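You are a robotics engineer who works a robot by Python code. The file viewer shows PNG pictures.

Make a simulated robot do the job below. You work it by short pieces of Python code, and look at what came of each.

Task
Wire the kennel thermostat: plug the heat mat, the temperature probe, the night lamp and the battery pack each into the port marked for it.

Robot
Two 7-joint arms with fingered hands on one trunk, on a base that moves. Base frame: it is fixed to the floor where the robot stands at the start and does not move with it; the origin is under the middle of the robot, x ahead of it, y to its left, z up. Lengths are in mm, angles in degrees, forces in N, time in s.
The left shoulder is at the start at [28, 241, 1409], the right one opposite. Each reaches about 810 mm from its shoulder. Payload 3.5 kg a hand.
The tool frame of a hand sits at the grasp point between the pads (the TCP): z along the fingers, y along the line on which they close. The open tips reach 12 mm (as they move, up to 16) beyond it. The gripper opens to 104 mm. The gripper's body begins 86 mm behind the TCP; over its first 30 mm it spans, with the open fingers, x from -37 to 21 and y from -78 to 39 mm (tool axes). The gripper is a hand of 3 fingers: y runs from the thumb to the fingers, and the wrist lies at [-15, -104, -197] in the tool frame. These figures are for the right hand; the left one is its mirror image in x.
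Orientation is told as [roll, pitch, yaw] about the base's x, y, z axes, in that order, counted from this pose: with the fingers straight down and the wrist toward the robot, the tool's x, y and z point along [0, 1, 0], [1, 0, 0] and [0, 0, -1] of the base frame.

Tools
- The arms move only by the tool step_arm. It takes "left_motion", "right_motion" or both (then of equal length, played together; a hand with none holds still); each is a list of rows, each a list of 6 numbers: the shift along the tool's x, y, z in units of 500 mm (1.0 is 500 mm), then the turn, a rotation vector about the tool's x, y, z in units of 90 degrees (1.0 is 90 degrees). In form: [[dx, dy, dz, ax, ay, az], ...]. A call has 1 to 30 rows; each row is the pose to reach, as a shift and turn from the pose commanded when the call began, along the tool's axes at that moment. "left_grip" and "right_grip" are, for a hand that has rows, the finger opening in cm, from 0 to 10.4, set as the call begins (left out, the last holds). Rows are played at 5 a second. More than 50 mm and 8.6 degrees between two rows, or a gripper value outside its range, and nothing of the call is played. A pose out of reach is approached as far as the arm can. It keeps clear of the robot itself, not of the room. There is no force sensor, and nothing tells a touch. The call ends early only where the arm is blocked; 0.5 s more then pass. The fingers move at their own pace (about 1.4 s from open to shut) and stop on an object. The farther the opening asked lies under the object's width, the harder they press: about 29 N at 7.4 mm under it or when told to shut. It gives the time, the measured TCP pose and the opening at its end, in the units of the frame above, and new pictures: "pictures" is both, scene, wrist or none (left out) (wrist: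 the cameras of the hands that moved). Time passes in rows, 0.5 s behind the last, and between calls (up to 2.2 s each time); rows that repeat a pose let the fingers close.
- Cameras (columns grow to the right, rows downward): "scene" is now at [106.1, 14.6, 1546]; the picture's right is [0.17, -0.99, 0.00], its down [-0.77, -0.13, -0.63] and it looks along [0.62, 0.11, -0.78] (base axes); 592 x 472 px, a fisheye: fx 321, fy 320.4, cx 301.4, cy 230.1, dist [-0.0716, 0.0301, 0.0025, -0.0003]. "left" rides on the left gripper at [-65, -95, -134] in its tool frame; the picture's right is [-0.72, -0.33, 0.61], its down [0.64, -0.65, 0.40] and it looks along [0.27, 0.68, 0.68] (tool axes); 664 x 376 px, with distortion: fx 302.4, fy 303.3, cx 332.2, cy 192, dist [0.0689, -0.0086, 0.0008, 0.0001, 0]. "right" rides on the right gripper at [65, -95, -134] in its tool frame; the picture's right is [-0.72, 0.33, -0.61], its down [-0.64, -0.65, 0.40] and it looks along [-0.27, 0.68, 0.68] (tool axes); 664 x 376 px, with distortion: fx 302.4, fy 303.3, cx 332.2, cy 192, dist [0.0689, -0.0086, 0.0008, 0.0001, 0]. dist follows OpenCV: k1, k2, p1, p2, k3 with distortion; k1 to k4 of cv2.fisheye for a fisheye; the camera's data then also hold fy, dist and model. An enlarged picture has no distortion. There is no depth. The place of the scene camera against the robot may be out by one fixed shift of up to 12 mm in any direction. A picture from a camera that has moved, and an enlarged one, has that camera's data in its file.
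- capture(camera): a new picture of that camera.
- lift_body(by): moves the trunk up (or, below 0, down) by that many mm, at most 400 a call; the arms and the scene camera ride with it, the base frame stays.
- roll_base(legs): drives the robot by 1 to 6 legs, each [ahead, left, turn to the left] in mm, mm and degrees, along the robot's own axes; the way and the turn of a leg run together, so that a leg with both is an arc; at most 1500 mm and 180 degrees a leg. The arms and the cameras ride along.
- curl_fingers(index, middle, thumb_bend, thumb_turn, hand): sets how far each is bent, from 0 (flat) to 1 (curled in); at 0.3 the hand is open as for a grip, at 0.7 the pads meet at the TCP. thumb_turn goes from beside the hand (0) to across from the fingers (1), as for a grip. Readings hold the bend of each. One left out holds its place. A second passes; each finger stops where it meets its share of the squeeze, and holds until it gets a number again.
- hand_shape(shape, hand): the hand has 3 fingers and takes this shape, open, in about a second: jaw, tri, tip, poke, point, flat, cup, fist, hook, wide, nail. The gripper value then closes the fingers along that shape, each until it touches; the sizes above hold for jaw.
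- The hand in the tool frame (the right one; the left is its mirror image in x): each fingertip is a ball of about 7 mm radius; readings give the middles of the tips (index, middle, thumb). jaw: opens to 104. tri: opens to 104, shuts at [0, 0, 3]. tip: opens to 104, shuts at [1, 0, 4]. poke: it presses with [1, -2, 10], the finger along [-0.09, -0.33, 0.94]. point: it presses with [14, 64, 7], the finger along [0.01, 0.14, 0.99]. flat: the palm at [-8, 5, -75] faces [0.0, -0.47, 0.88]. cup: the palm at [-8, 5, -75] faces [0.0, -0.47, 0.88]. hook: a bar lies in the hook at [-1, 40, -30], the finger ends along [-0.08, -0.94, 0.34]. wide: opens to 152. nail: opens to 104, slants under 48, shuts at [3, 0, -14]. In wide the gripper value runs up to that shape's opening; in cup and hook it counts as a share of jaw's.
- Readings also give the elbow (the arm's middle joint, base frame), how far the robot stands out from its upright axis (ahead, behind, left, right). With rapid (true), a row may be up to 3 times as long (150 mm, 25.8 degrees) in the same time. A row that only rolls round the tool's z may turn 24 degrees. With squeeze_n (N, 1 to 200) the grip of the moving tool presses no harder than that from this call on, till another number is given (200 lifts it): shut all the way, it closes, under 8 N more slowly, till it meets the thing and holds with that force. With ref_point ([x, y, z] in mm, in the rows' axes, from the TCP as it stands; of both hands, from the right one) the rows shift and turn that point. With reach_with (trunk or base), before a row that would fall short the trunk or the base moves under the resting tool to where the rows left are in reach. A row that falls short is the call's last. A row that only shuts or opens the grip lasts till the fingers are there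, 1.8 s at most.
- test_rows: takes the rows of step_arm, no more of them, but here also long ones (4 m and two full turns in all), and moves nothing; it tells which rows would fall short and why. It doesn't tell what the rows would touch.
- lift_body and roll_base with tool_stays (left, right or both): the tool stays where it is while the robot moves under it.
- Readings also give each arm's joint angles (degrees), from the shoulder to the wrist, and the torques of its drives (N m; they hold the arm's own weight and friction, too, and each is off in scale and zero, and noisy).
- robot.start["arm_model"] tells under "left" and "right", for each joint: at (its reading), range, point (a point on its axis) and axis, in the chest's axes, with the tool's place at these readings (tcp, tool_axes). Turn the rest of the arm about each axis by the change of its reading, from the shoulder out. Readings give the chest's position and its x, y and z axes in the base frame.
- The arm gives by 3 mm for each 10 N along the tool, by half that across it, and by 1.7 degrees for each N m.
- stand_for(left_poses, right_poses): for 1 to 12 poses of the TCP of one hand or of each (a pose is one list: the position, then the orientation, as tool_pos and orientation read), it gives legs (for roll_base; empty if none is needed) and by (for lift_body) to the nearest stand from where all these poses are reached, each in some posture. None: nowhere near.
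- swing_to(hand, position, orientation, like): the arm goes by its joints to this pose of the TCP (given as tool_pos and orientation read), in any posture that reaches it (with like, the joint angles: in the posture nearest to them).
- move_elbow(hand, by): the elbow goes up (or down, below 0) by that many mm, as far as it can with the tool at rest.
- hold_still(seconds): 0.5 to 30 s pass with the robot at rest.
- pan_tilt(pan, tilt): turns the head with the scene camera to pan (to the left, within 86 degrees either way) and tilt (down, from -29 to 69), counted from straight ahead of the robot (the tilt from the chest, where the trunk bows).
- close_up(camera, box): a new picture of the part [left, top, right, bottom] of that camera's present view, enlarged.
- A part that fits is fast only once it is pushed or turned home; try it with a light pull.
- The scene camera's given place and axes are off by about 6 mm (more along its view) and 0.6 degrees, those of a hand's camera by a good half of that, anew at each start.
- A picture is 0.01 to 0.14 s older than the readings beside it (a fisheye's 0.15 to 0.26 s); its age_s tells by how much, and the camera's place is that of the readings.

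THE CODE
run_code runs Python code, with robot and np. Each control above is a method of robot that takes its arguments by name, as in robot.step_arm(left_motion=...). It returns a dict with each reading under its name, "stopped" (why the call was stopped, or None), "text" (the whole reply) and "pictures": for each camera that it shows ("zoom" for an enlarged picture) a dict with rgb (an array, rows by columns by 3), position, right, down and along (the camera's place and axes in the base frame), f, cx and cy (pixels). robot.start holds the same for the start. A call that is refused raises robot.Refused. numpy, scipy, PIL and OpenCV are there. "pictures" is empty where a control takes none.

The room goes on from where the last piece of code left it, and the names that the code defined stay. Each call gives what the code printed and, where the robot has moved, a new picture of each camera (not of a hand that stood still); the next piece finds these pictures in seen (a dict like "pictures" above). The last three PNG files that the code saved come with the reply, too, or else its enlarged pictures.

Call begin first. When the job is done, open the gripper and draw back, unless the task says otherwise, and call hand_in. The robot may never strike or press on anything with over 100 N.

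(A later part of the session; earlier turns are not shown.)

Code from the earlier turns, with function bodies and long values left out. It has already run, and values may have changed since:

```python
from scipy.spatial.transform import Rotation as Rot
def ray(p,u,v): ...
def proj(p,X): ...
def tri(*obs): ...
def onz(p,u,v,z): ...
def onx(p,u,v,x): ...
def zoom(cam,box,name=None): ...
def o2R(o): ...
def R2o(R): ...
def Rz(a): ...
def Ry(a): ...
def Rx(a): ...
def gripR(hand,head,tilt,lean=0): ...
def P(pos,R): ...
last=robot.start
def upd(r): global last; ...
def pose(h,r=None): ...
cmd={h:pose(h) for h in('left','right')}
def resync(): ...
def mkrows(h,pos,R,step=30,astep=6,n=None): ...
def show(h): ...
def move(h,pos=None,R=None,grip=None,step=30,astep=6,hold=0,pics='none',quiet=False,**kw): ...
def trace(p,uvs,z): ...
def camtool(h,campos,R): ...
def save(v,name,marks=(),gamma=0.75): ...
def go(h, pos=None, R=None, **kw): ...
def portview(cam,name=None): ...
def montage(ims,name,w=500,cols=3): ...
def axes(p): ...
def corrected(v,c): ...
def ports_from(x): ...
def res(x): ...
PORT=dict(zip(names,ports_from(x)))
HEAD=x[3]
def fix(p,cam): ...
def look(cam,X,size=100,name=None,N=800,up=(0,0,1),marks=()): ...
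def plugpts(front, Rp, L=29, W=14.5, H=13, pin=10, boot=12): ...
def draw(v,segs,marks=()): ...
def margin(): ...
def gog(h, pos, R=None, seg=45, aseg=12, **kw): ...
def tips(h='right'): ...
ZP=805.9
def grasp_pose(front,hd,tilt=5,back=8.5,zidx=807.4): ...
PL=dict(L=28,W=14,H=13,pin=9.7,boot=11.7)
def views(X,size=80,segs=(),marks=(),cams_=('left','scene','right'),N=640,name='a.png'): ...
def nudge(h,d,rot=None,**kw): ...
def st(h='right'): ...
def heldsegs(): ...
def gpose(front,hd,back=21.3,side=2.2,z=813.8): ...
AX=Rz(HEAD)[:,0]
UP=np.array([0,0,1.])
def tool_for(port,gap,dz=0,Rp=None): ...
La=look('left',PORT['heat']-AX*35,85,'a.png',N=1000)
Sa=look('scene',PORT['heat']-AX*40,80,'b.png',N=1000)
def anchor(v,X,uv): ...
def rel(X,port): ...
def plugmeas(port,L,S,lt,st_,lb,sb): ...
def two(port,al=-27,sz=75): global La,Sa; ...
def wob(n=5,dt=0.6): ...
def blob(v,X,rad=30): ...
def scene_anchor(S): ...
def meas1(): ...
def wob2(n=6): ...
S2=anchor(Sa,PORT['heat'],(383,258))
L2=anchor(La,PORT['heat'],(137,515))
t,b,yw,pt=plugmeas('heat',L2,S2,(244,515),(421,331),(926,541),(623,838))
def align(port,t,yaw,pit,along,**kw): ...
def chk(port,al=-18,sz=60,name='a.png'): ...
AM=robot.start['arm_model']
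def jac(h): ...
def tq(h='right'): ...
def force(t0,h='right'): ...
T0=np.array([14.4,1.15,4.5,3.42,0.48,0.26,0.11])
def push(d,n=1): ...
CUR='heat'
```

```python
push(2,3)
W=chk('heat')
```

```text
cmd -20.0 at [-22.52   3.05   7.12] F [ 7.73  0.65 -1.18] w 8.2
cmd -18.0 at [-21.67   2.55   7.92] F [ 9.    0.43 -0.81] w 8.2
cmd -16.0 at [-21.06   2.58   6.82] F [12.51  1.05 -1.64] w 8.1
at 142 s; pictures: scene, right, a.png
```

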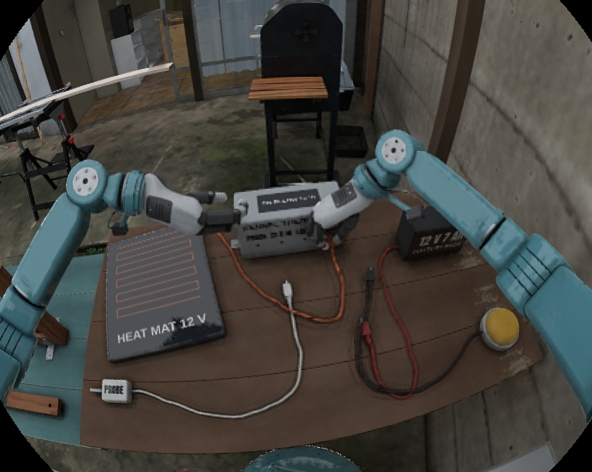

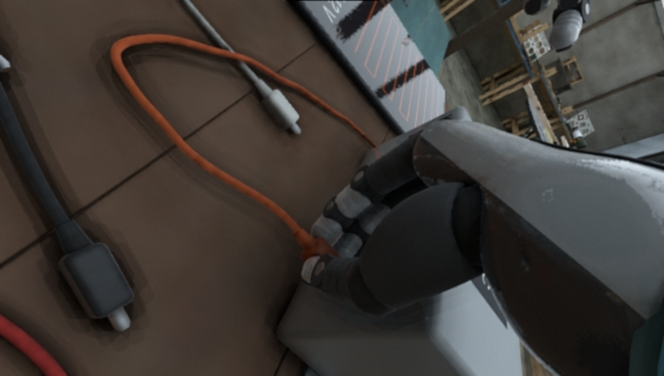

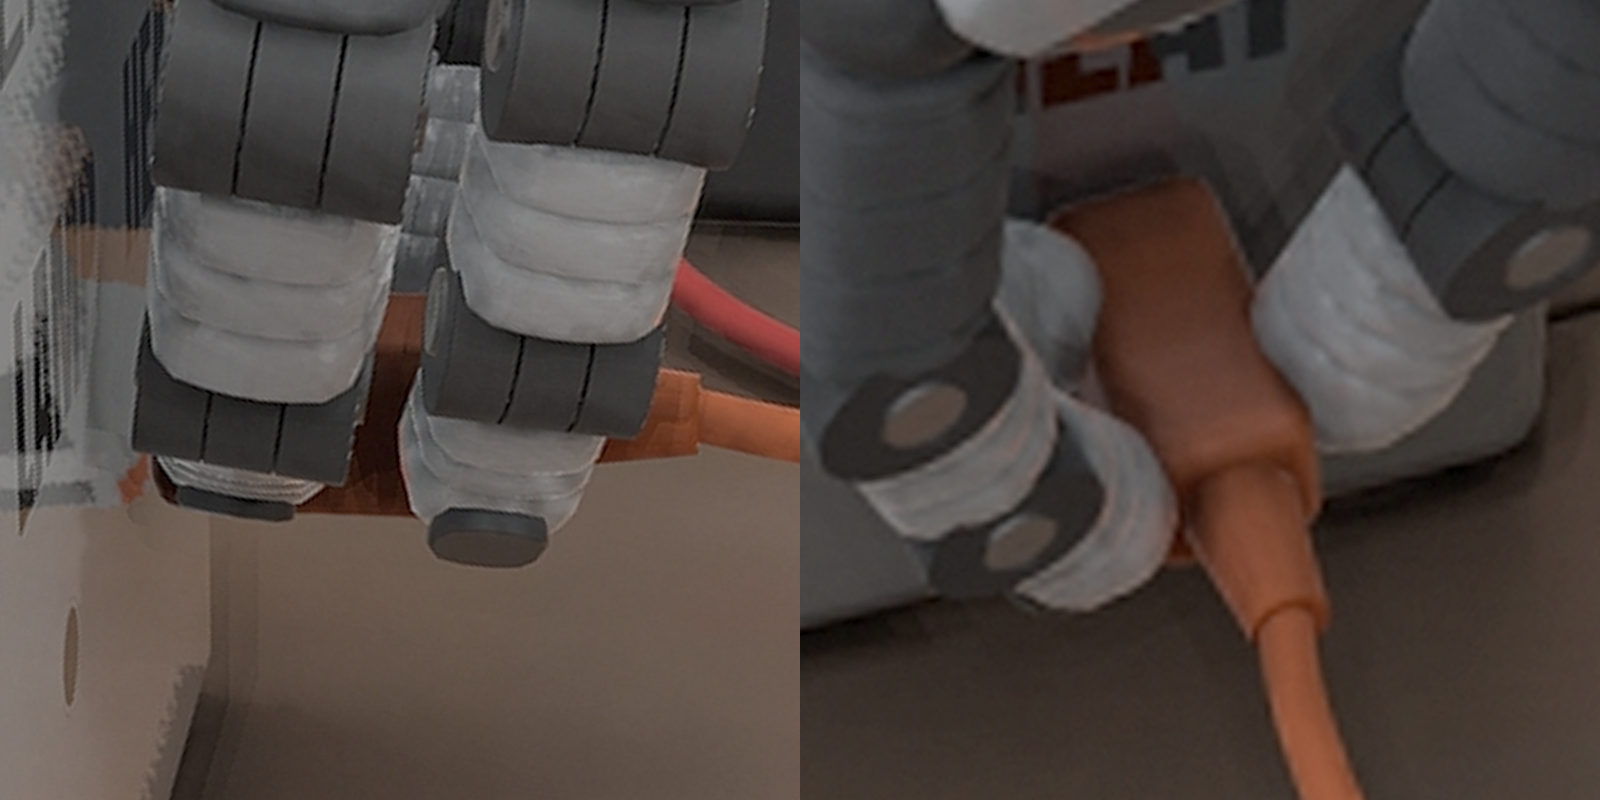

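```python
push(2,1)
W=chk('heat',name='a.png')
push(-4,2);push(-1.5,2)
W=chk('heat',name='b.png')
```

```text
cmd -14.0 at [-20.04   2.77   6.82] F [16.28  0.62 -1.91] w 8.2
cmd -18.0 at [-20.68   2.44   7.62] F [ 8.68  0.46 -0.38] w 8.1
cmd -22.0 at [-21.98   1.58   6.52] F [ 1.38  0.43 -0.04] w 7.9
cmd -23.5 at [-22.41   1.32   6.42] F [-1.78  0.94 -0.01] w 7.9
cmd -25.0 at [-23.38   2.54   6.42] F [-4.66  1.15  0.07] w 7.7
at 146 s; pictures: scene, a.png, b.png
```

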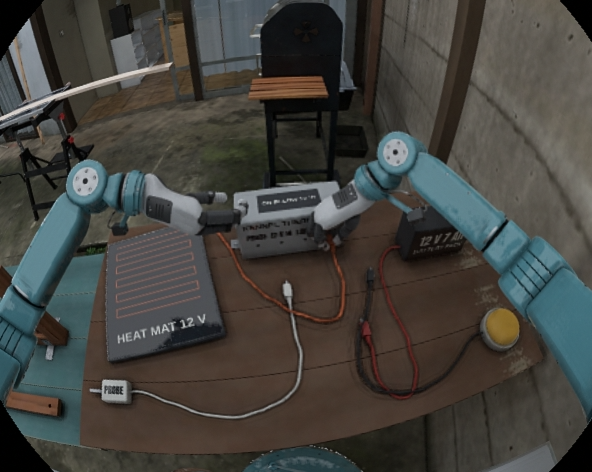

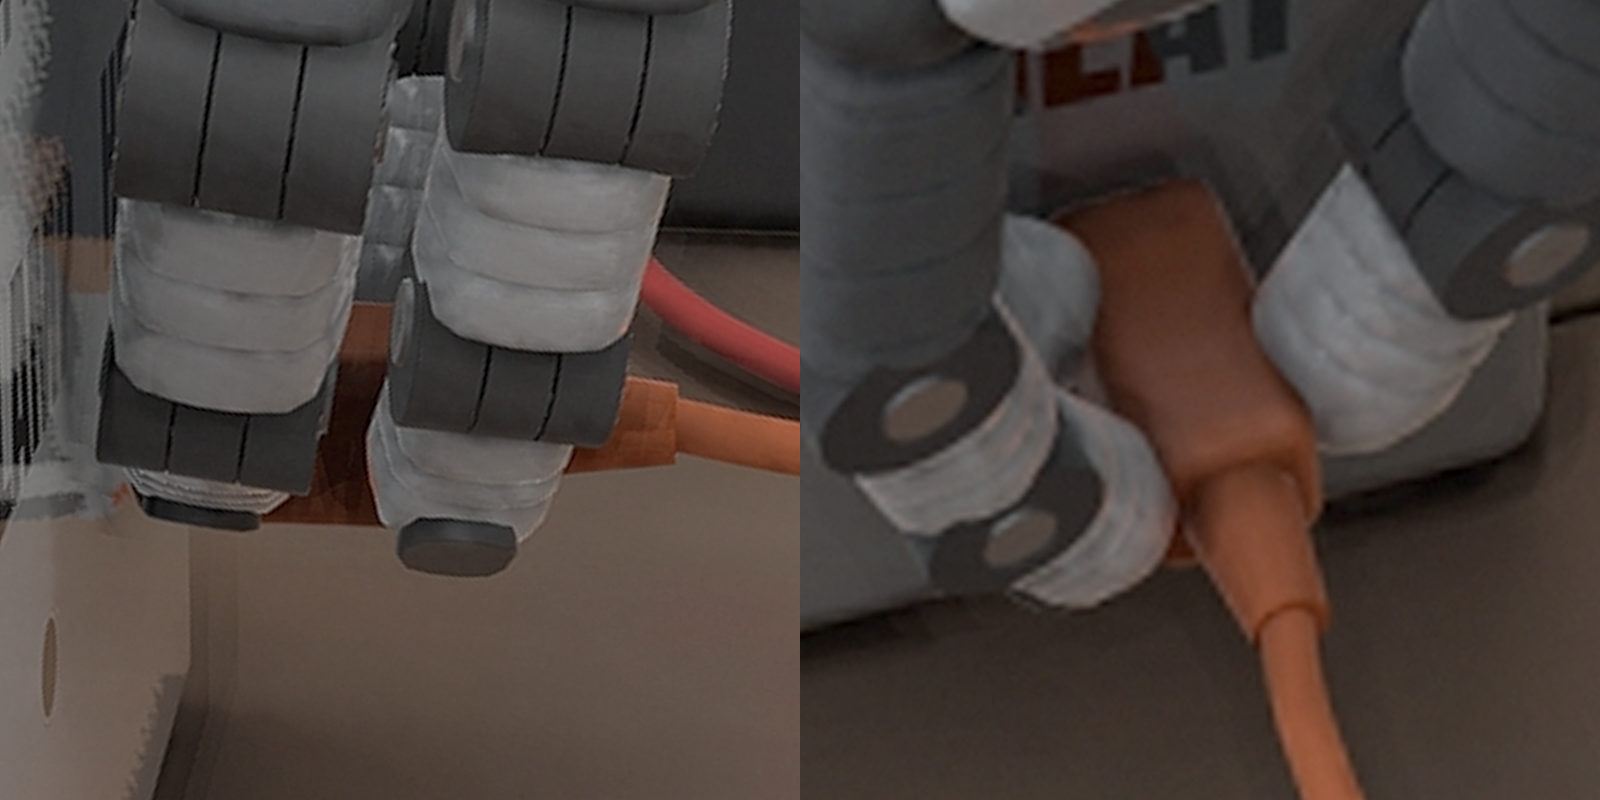

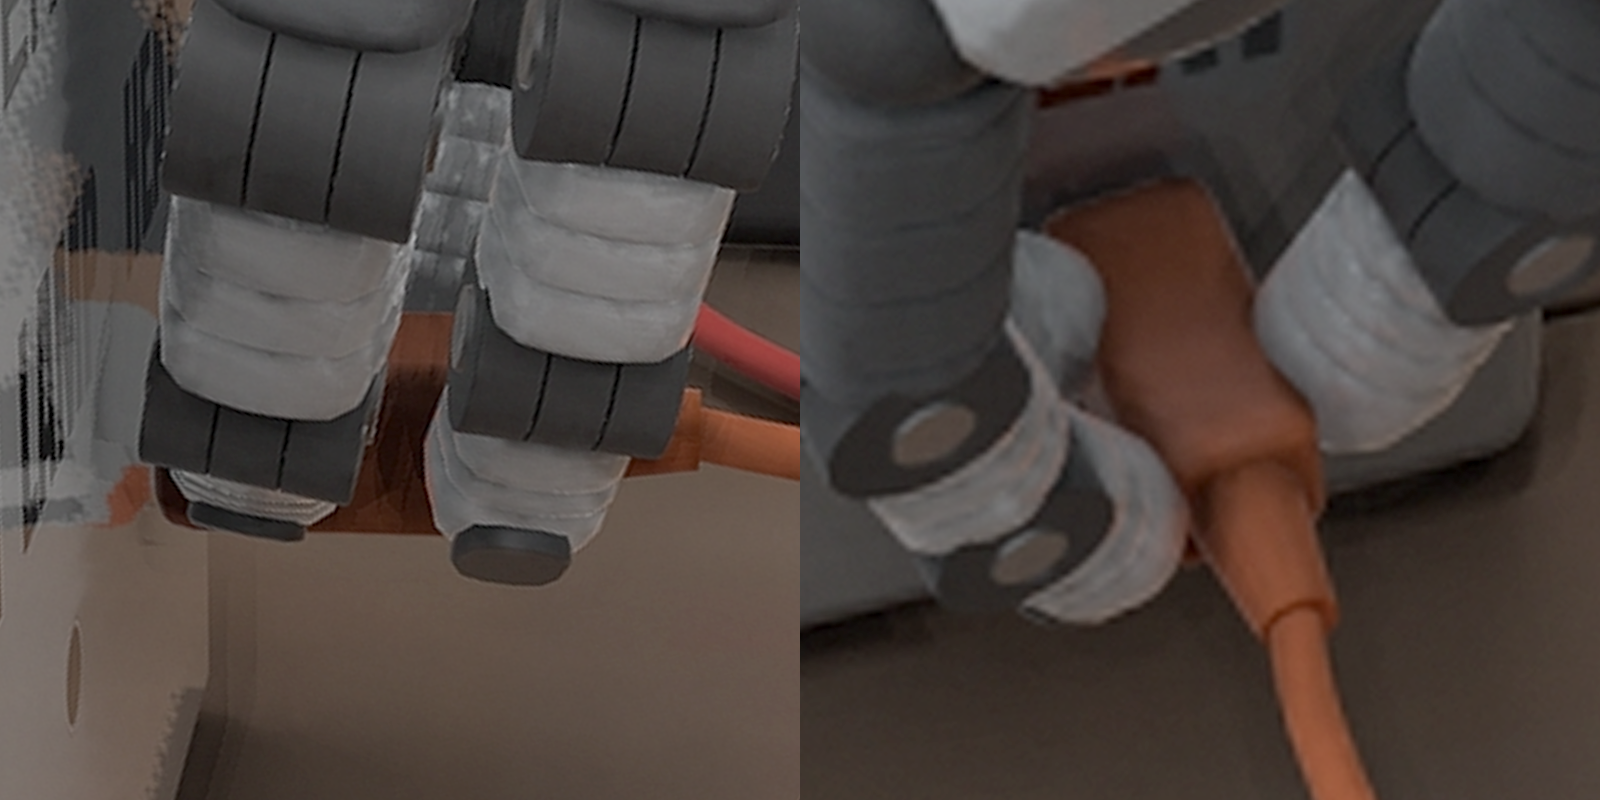

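```python
def release(port):
    nudge('right',[0,0,0],grip=2.5,hold=4,quiet=True);st()
    nudge('right',-AX*5,step=3,quiet=True)
    nudge('right',UP*35-AX*5,step=8,quiet=True)
    nudge('right',UP*20-AX*30,step=12,hold=1,quiet=True);st()
push(7,1);push(-4.3,1)
release('heat')
W=chk('heat',-20,70)
Sb=look('scene',[750,60,810],260,'b.png',N=1000)
```

```text
cmd -18.0 at [-20.18   2.38   5.82] F [ 7.14  1.55 -2.19] w 8.1
cmd -22.3 at [-21.76   1.75   8.22] F [0.29 0.14 2.13] w 8.0
pos [803.2 -21.  847. ] err [ 0.31  0.02 -0.04] ori [-8.9, 0.3, 99.1] tq [14.84, 0.47, 4.13, 3.35, 0.54, 0.19, 0.12] w 23.3
pos [763.2 -25.9 900.9] err [ 0.06 -0.43 -1.14] ori [-8.9, 0.5, 99.1] tq [13.66, 0.99, 5.08, 2.51, 0.55, 0.2, 0.08] w 23.3
at 155 s; pictures: scene, right, a.png, b.png
```

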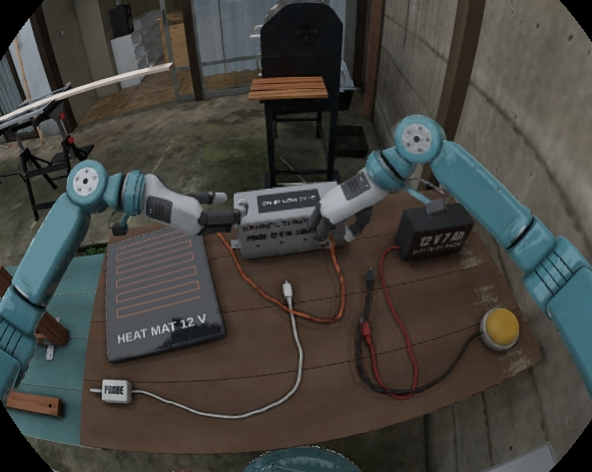

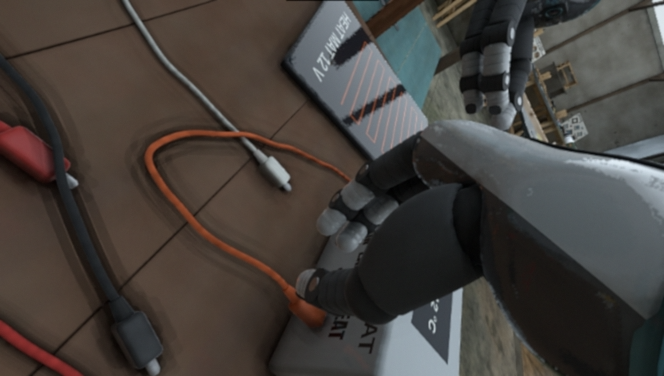

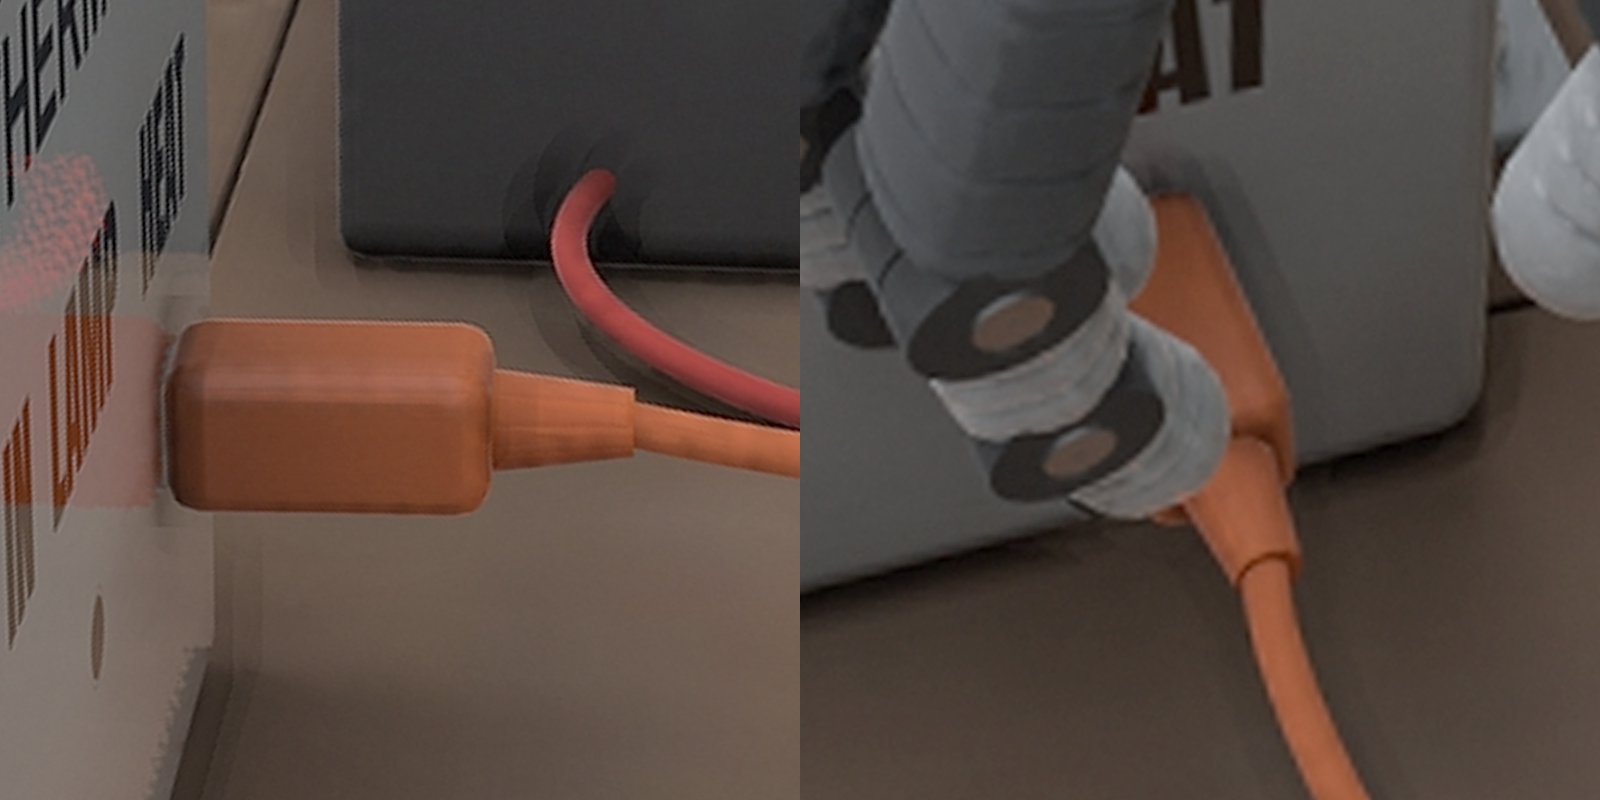

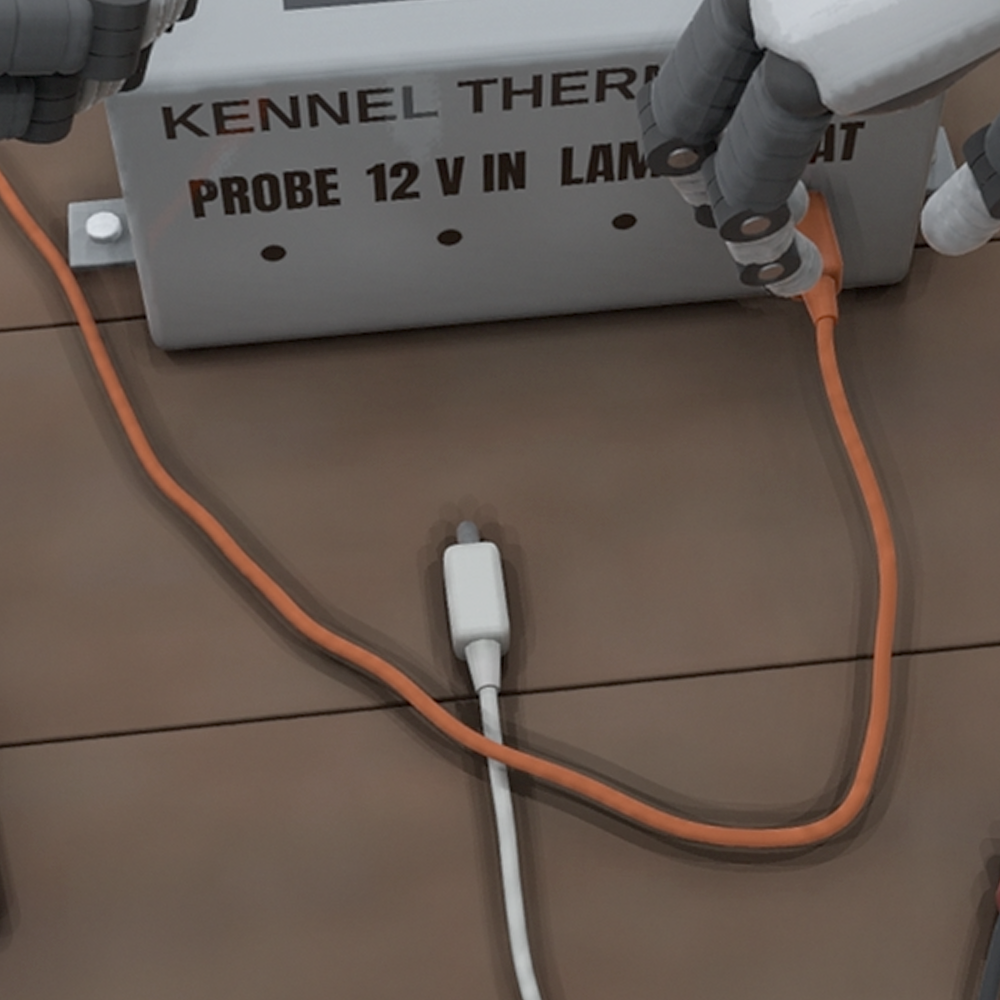

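```python
RL=gripR('left',-45,65)
go('left',camtool('left',[725,410,975],RL),RL)
S2=scene_anchor(Sb)
def onplug(S,tip,boot):
    a=onz(S,*tip,ZP);b=onz(S,*boot,ZP);d=a-b;hd=np.degrees(np.arctan2(d[1],d[0]))
    f=(a+b)/2+Rz(hd)[:,0]*15.8;print('front',f,'hd',hd,'len',np.linalg.norm(d));return f,hd
wf,wh=onplug(S2,(468,531),(488,689))
gR=gripR('right',wh,8);gp=gpose(wf,wh,back=21.6,side=1.5)
gog('right',gp+[0,0,70],gR,grip=2.5)
go('right',gp+[0,0,12],gR,step=12,hold=2);st()
W=views(gp+[0,0,-3],70,plugpts(wf,Rz(wh),**PL),tips())
```

```text
left [762.6, 239.4, 977.8] [65.0, -0.1, -134.8] w 29.7 J [43.5, 45.6, -27.4, 94.0, 116.6, -70.7, -138.3] elb [454.2, 520.6, 1012.1] out [580.0, 240.0, 523.0, 444.0]
  err [-0.52  1.87  0.52] 0.22
  scene probe [-0.96  0.5 ] mm
  scene 12v [-0.89  0.48] mm
  scene lamp [-0.78  0.47] mm
front [735.62  66.54 805.9 ] hd 6.058394810336422 len 47.45704420106423
right [715.1, 64.1, 883.7] [-8.1, 0.0, 96.1] w 23.3 J [60.9, 21.3, -56.7, 94.9, 72.4, -73.5, -40.7] elb [547.6, -256.4, 1013.2] out [558.0, 240.0, 522.0, 400.0]
  err [ 1.12 -1.65 -0.1 ] 0.11
  wall margin 121
right [713.1, 66.1, 825.1] [-8.1, 0.0, 96.1] w 23.3 J [55.8, 20.6, -58.8, 90.2, 69.7, -67.8, -46.1] elb [532.9, -251.4, 991.8] out [558.0, 240.0, 522.0, 397.0]
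  err [-0.88  0.35 -0.7 ] 0.11
pos [713.1  66.1 825.1] err [-0.88  0.35 -0.7 ] ori [-8.1, 0.0, 96.1] tq [12.12, -0.47, 4.42, 3.69, 0.27, 0.4, 0.13] w 23.3
at 161 s; pictures: scene, right, left, a.png
```

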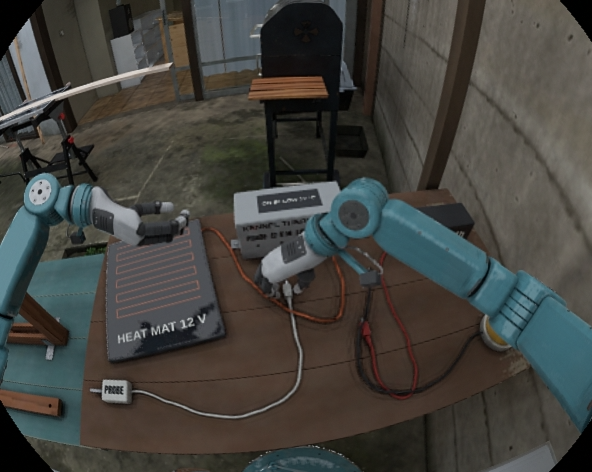

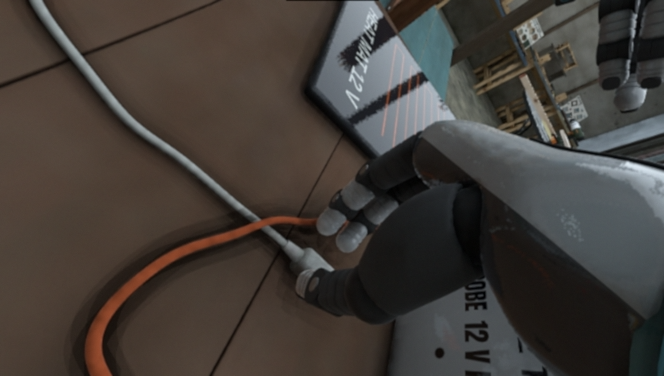

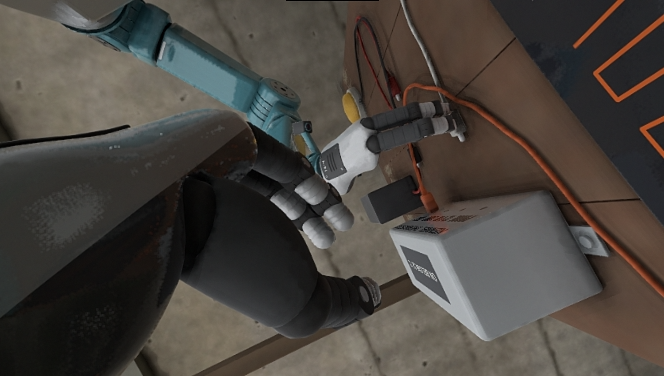

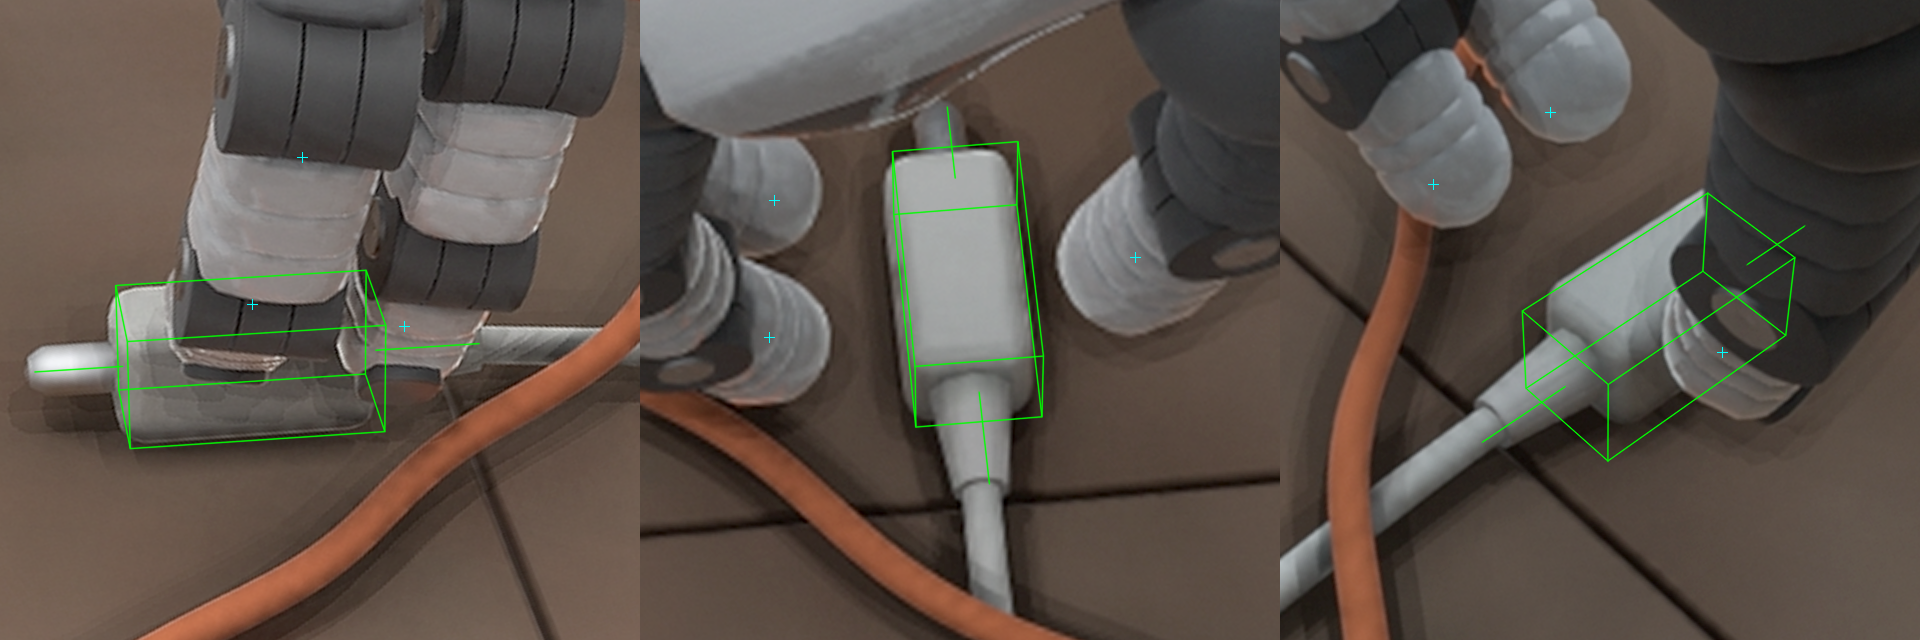

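```python
nudge('right',Rz(wh)@[1.0,-1.9,0],quiet=True)
nudge('right',[0,0,-9.5],step=4,hold=2,quiet=True);st()
W=views(gp+[0,0,-5],60,plugpts(wf,Rz(wh),**PL),tips())
```

```text
pos [713.8  66.  816.3] err [-1.37  2.04  0.  ] ori [-8.1, 0.0, 96.1] tq [12.22, 0.1, 4.46, 3.9, 0.33, 0.44, 0.13] w 23.3
at 162 s; pictures: scene, right, a.png
```

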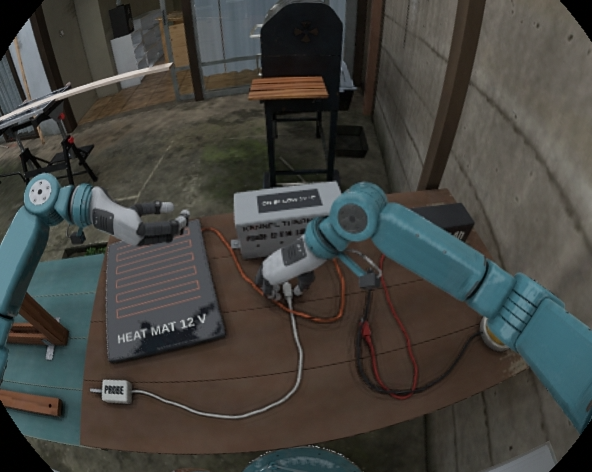

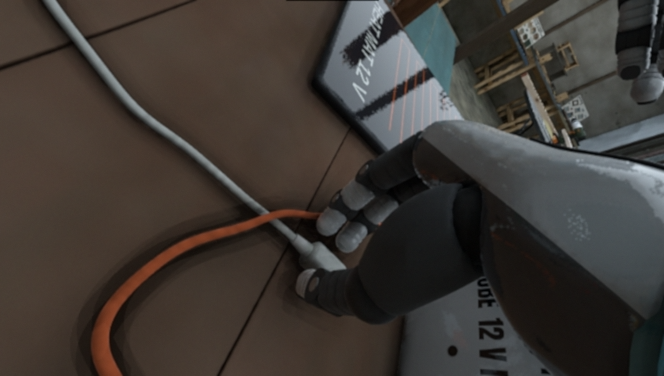

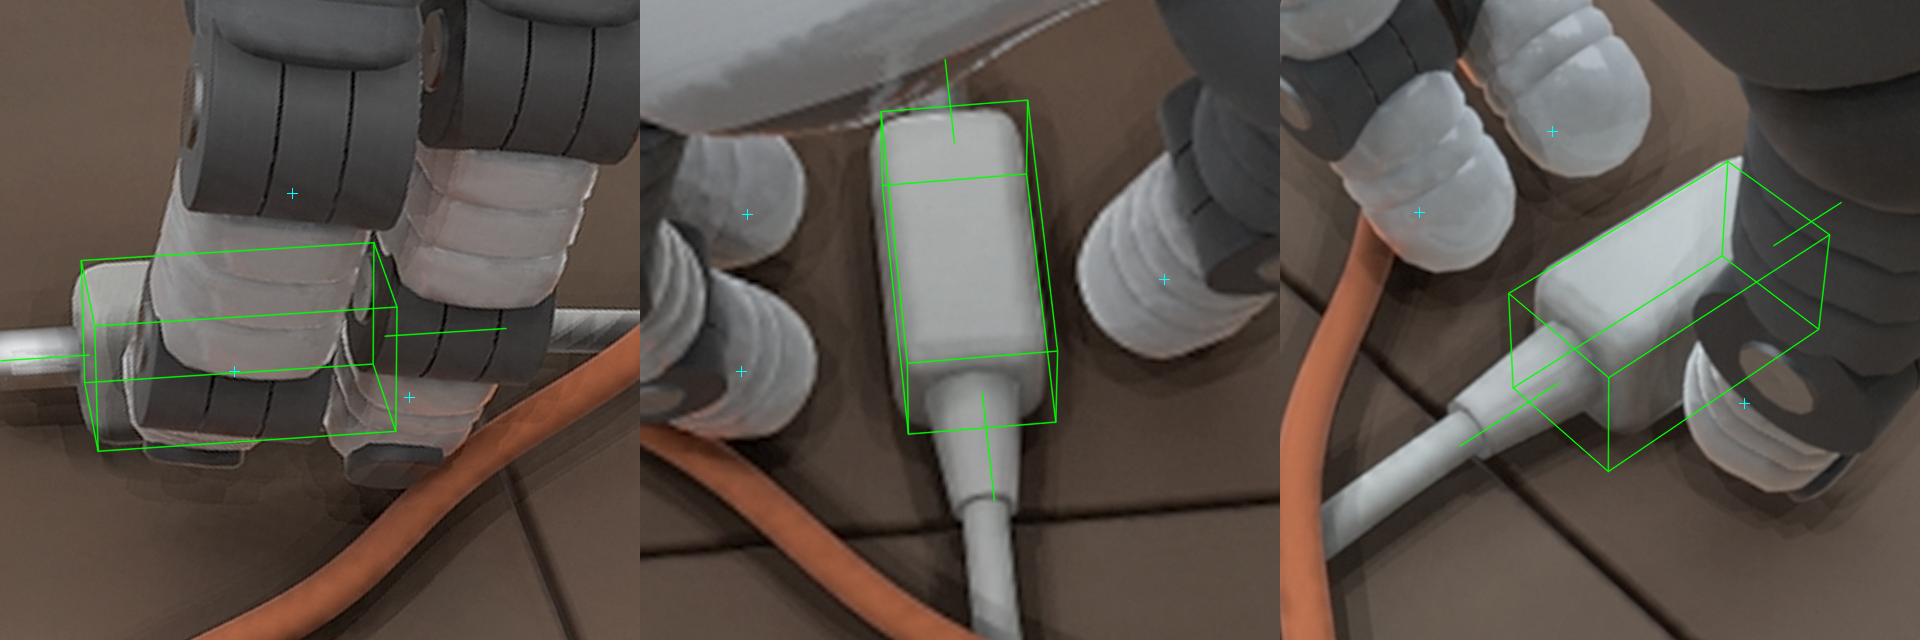

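```python
nudge('right',Rz(wh)@[-1.2,-1.2,-1.5],hold=1,quiet=True);st()
nudge('right',[0,0,-1.3],hold=1,quiet=True);st()
nudge('right',[0,0,0],grip=1.6,hold=3,quiet=True);st()
nudge('right',[0,0,0],grip=0.0,hold=5,quiet=True,squeeze_n=20);st()
print(last['right_fingertips'])
p,R=pose('right');Fh=R.T@(wf+[-0.5,0,0]-p);Rh=R.T@Rz(wh);print(Fh)
nudge('right',[0,0,6],step=3,hold=2,quiet=True);st()
W=views(cmd['right'][0]+[3,0,-5],70,heldsegs(),tips())
```

```text
pos [712.9  64.8 816.4] err [-1.21  2.16  1.6 ] ori [-8.1, 0.0, 96.1] tq [12.15, 0.0, 4.51, 3.81, 0.44, 0.37, 0.08] w 23.3
pos [713.8  64.8 814.5] err [-0.31  2.16  1.  ] ori [-8.1, 0.0, 96.1] tq [12.1, -0.86, 4.27, 3.4, 0.36, 0.4, 0.08] w 23.3
pos [713.7  64.9 814.5] err [-0.41  2.26  1.  ] ori [-8.1, 0.0, 96.1] tq [12.66, -0.25, 4.47, 3.81, 0.39, 0.39, 0.12] w 16.5
pos [713.7  64.9 814.4] err [-0.41  2.26  0.9 ] ori [-8.1, 0.0, 96.1] tq [12.64, -0.43, 4.52, 3.68, 0.41, 0.39, 0.09] w 14.7
[[5.6, 12.7, 2.6], [-10.1, 13.2, 2.8], [-0.3, -10.3, 2.3]]
[-20.06  -0.65  11.44]
pos [713.1  64.2 820.4] err [-1.01  1.56  0.9 ] ori [-8.1, 0.0, 96.1] tq [13.01, -0.81, 4.56, 3.38, 0.46, 0.35, 0.06] w 14.7
at 168 s; pictures: scene, right, a.png
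```

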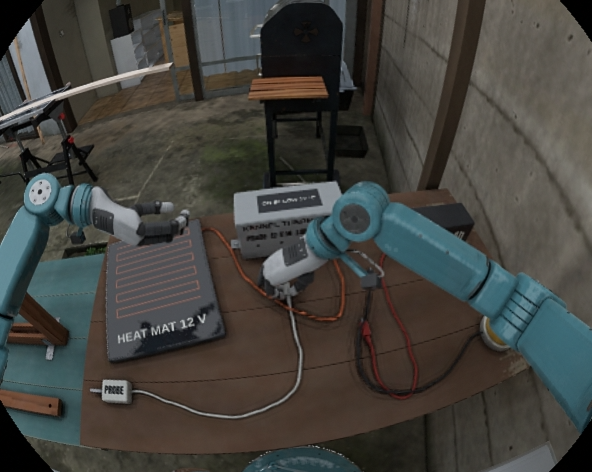

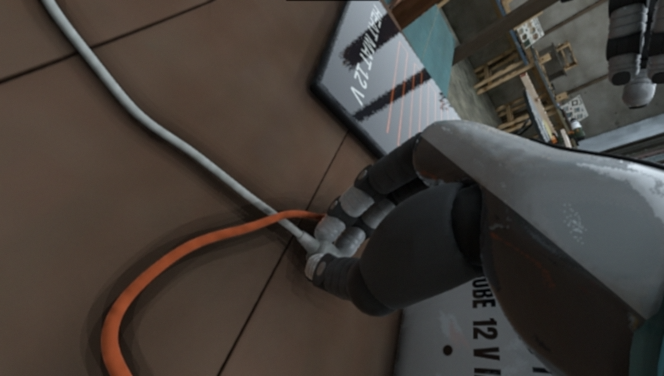

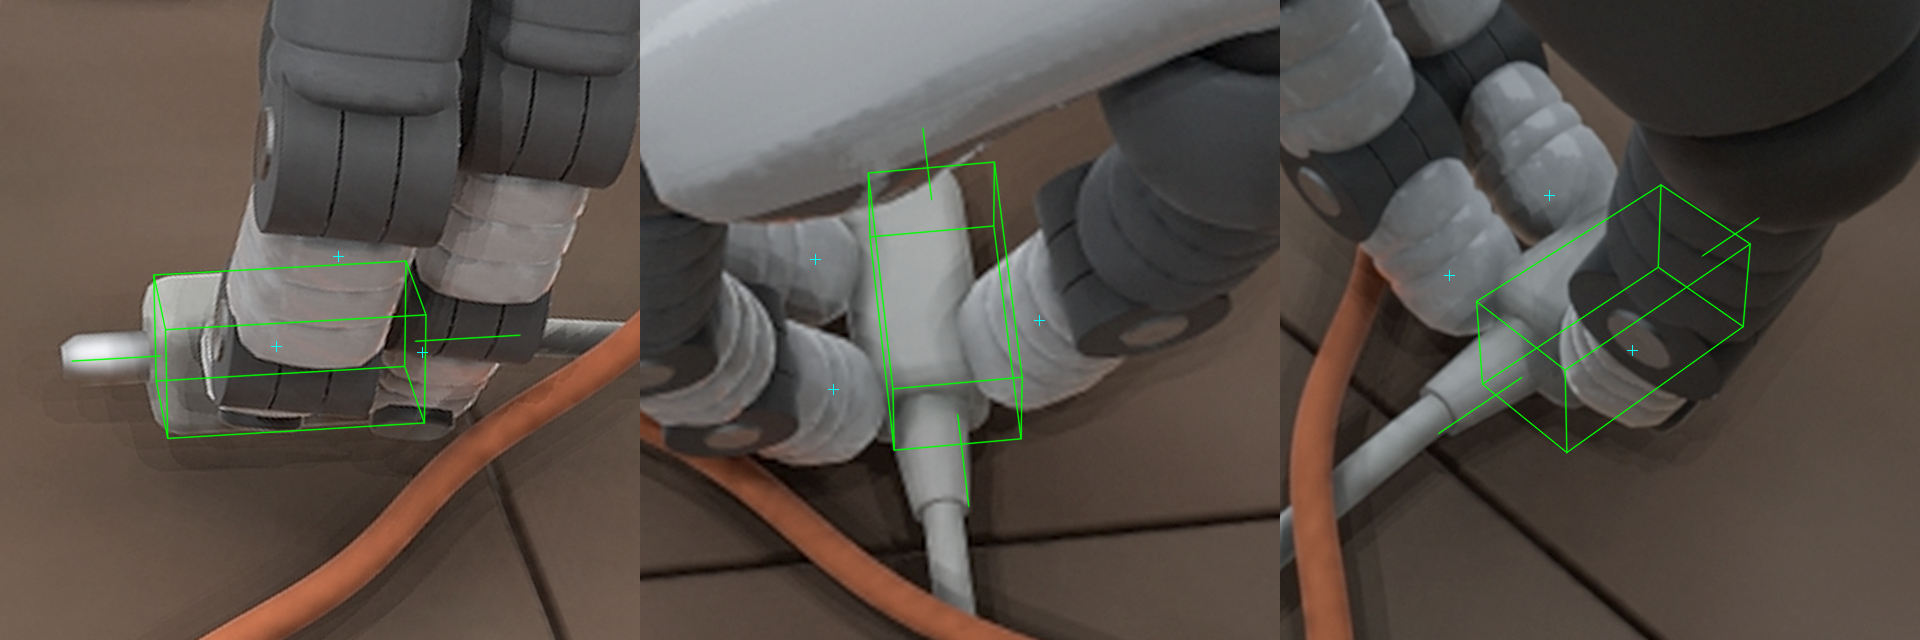

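```python
Fh=Fh+np.array([0,2.5,0]);CUR='probe'
tp,tR=tool_for('probe',16);print(tp)
nudge('right',[20,15,10],step=5,quiet=True)
go('right',tp,tR,step=5,astep=1,hold=3)
upd(robot.hold_still(seconds=1.0));st();print(last['right_fingertips'])
two('probe',-30,80)
```

```text
[763.07 111.4  847.78]
right [763.0, 111.5, 848.9] [-8.1, 0.0, 96.1] w 14.6 J [63.7, 8.9, -58.2, 71.9, 71.6, -68.8, -51.4] elb [567.1, -192.2, 1017.6] out [580.0, 240.0, 522.0, 339.0]
  err [-0.07  0.1   1.12] 0.33
pos [763.  111.3 848.8] err [-0.07 -0.1   1.02] ori [-8.1, 0.0, 96.1] tq [14.48, -1.48, 4.28, 3.6, 0.44, 0.37, 0.1] w 13.8
[[6.7, 13.5, 3.2], [-12.1, 14.0, 3.1], [-0.3, -10.3, 2.3]]
port in left [127.66 488.18] in scene [509.94 214.79]
at 173 s; pictures: scene, right, a.png, b.png
```

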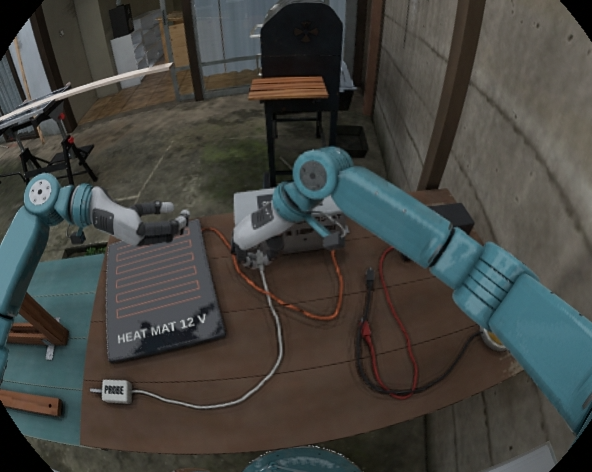

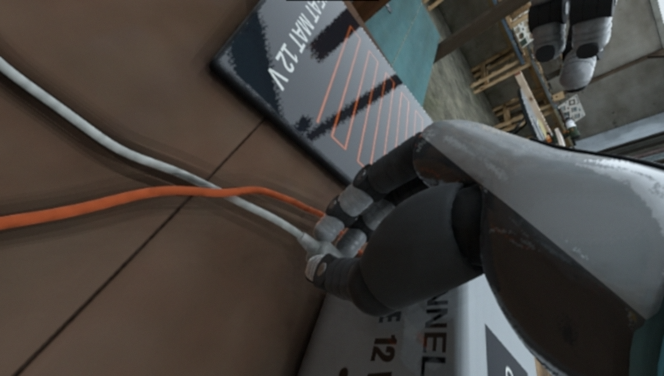

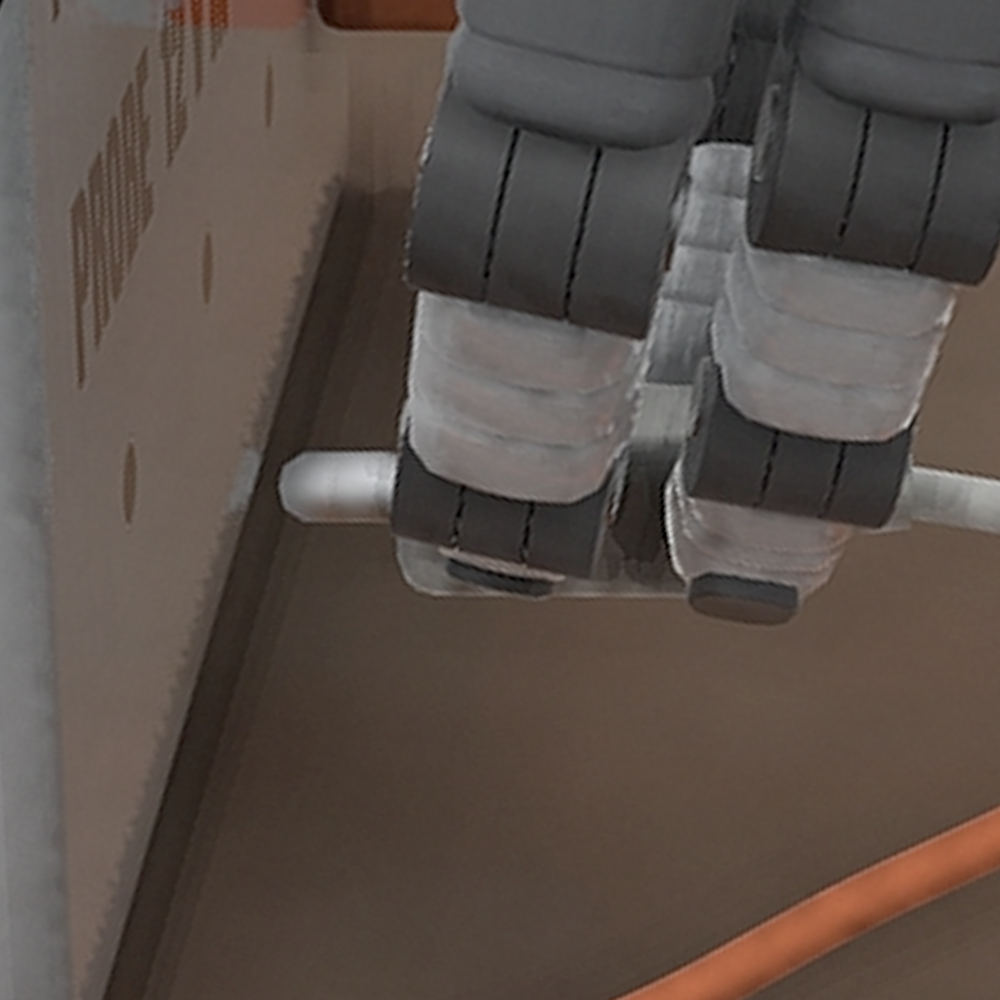

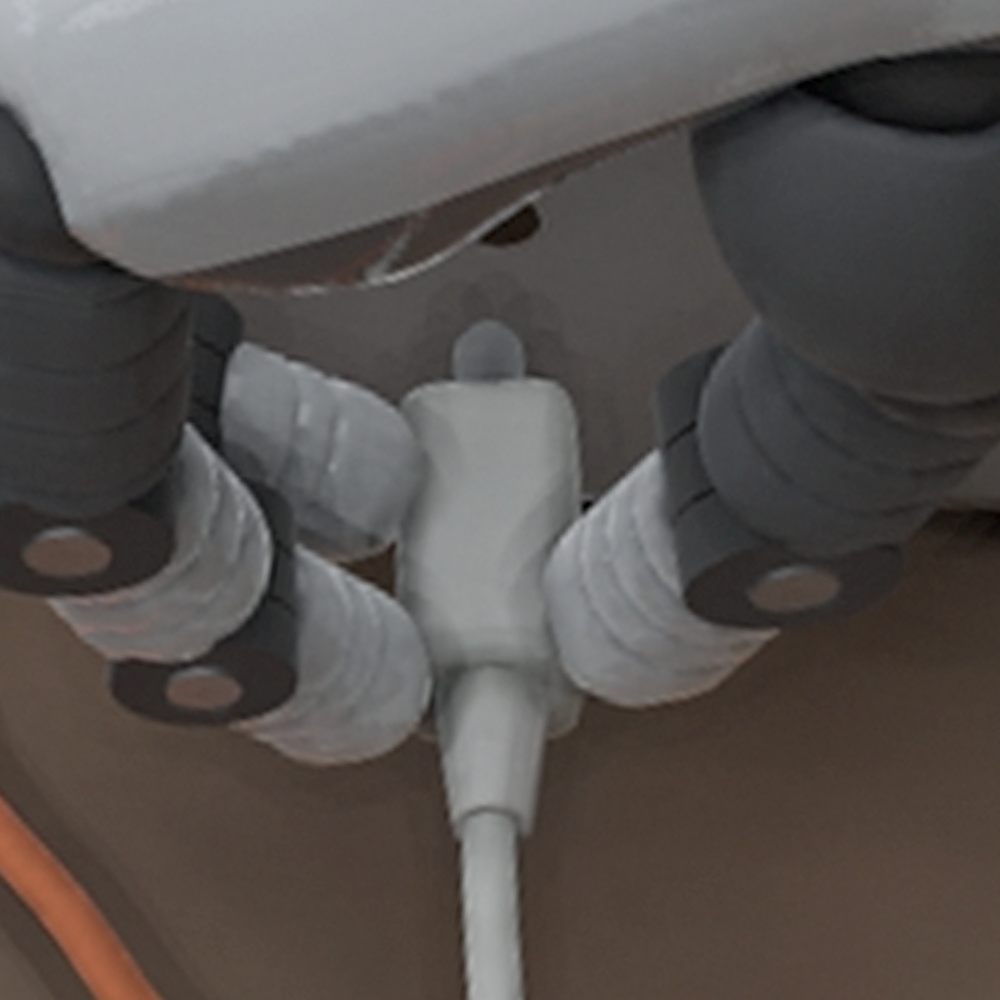

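```python
S2=anchor(Sa,PORT['probe'],(503,221));L2=anchor(La,PORT['probe'],(130,482))
t,b,yw,pt=plugmeas('probe',L2,S2,(312,486),(489,356),(912,495),(492,828))
align('probe',t,yw*0.7,pt*0.7,-5.5);st()
upd(robot.hold_still(seconds=0.6))
two('probe',-22,65)
```

```text
tipc [-14.83   0.72   0.46] [0.0, 0.0] boot [-62.55  -0.84   0.67] [0.2, 0.2] len 47.7 yaw 1.9 pitch(up) -0.3
shift [ 9.25  0.02 -0.56]
pos [773.2 113.7 847.2] err [ 0.94  1.25 -0.02] ori [-8.1, 0.0, 95.0] tq [14.51, -1.69, 4.12, 3.91, 0.44, 0.36, 0.11] w 13.8
port in left [164.67 485.48] in scene [508.8  242.61]
at 175 s; pictures: scene, right, a.png, b.png
```

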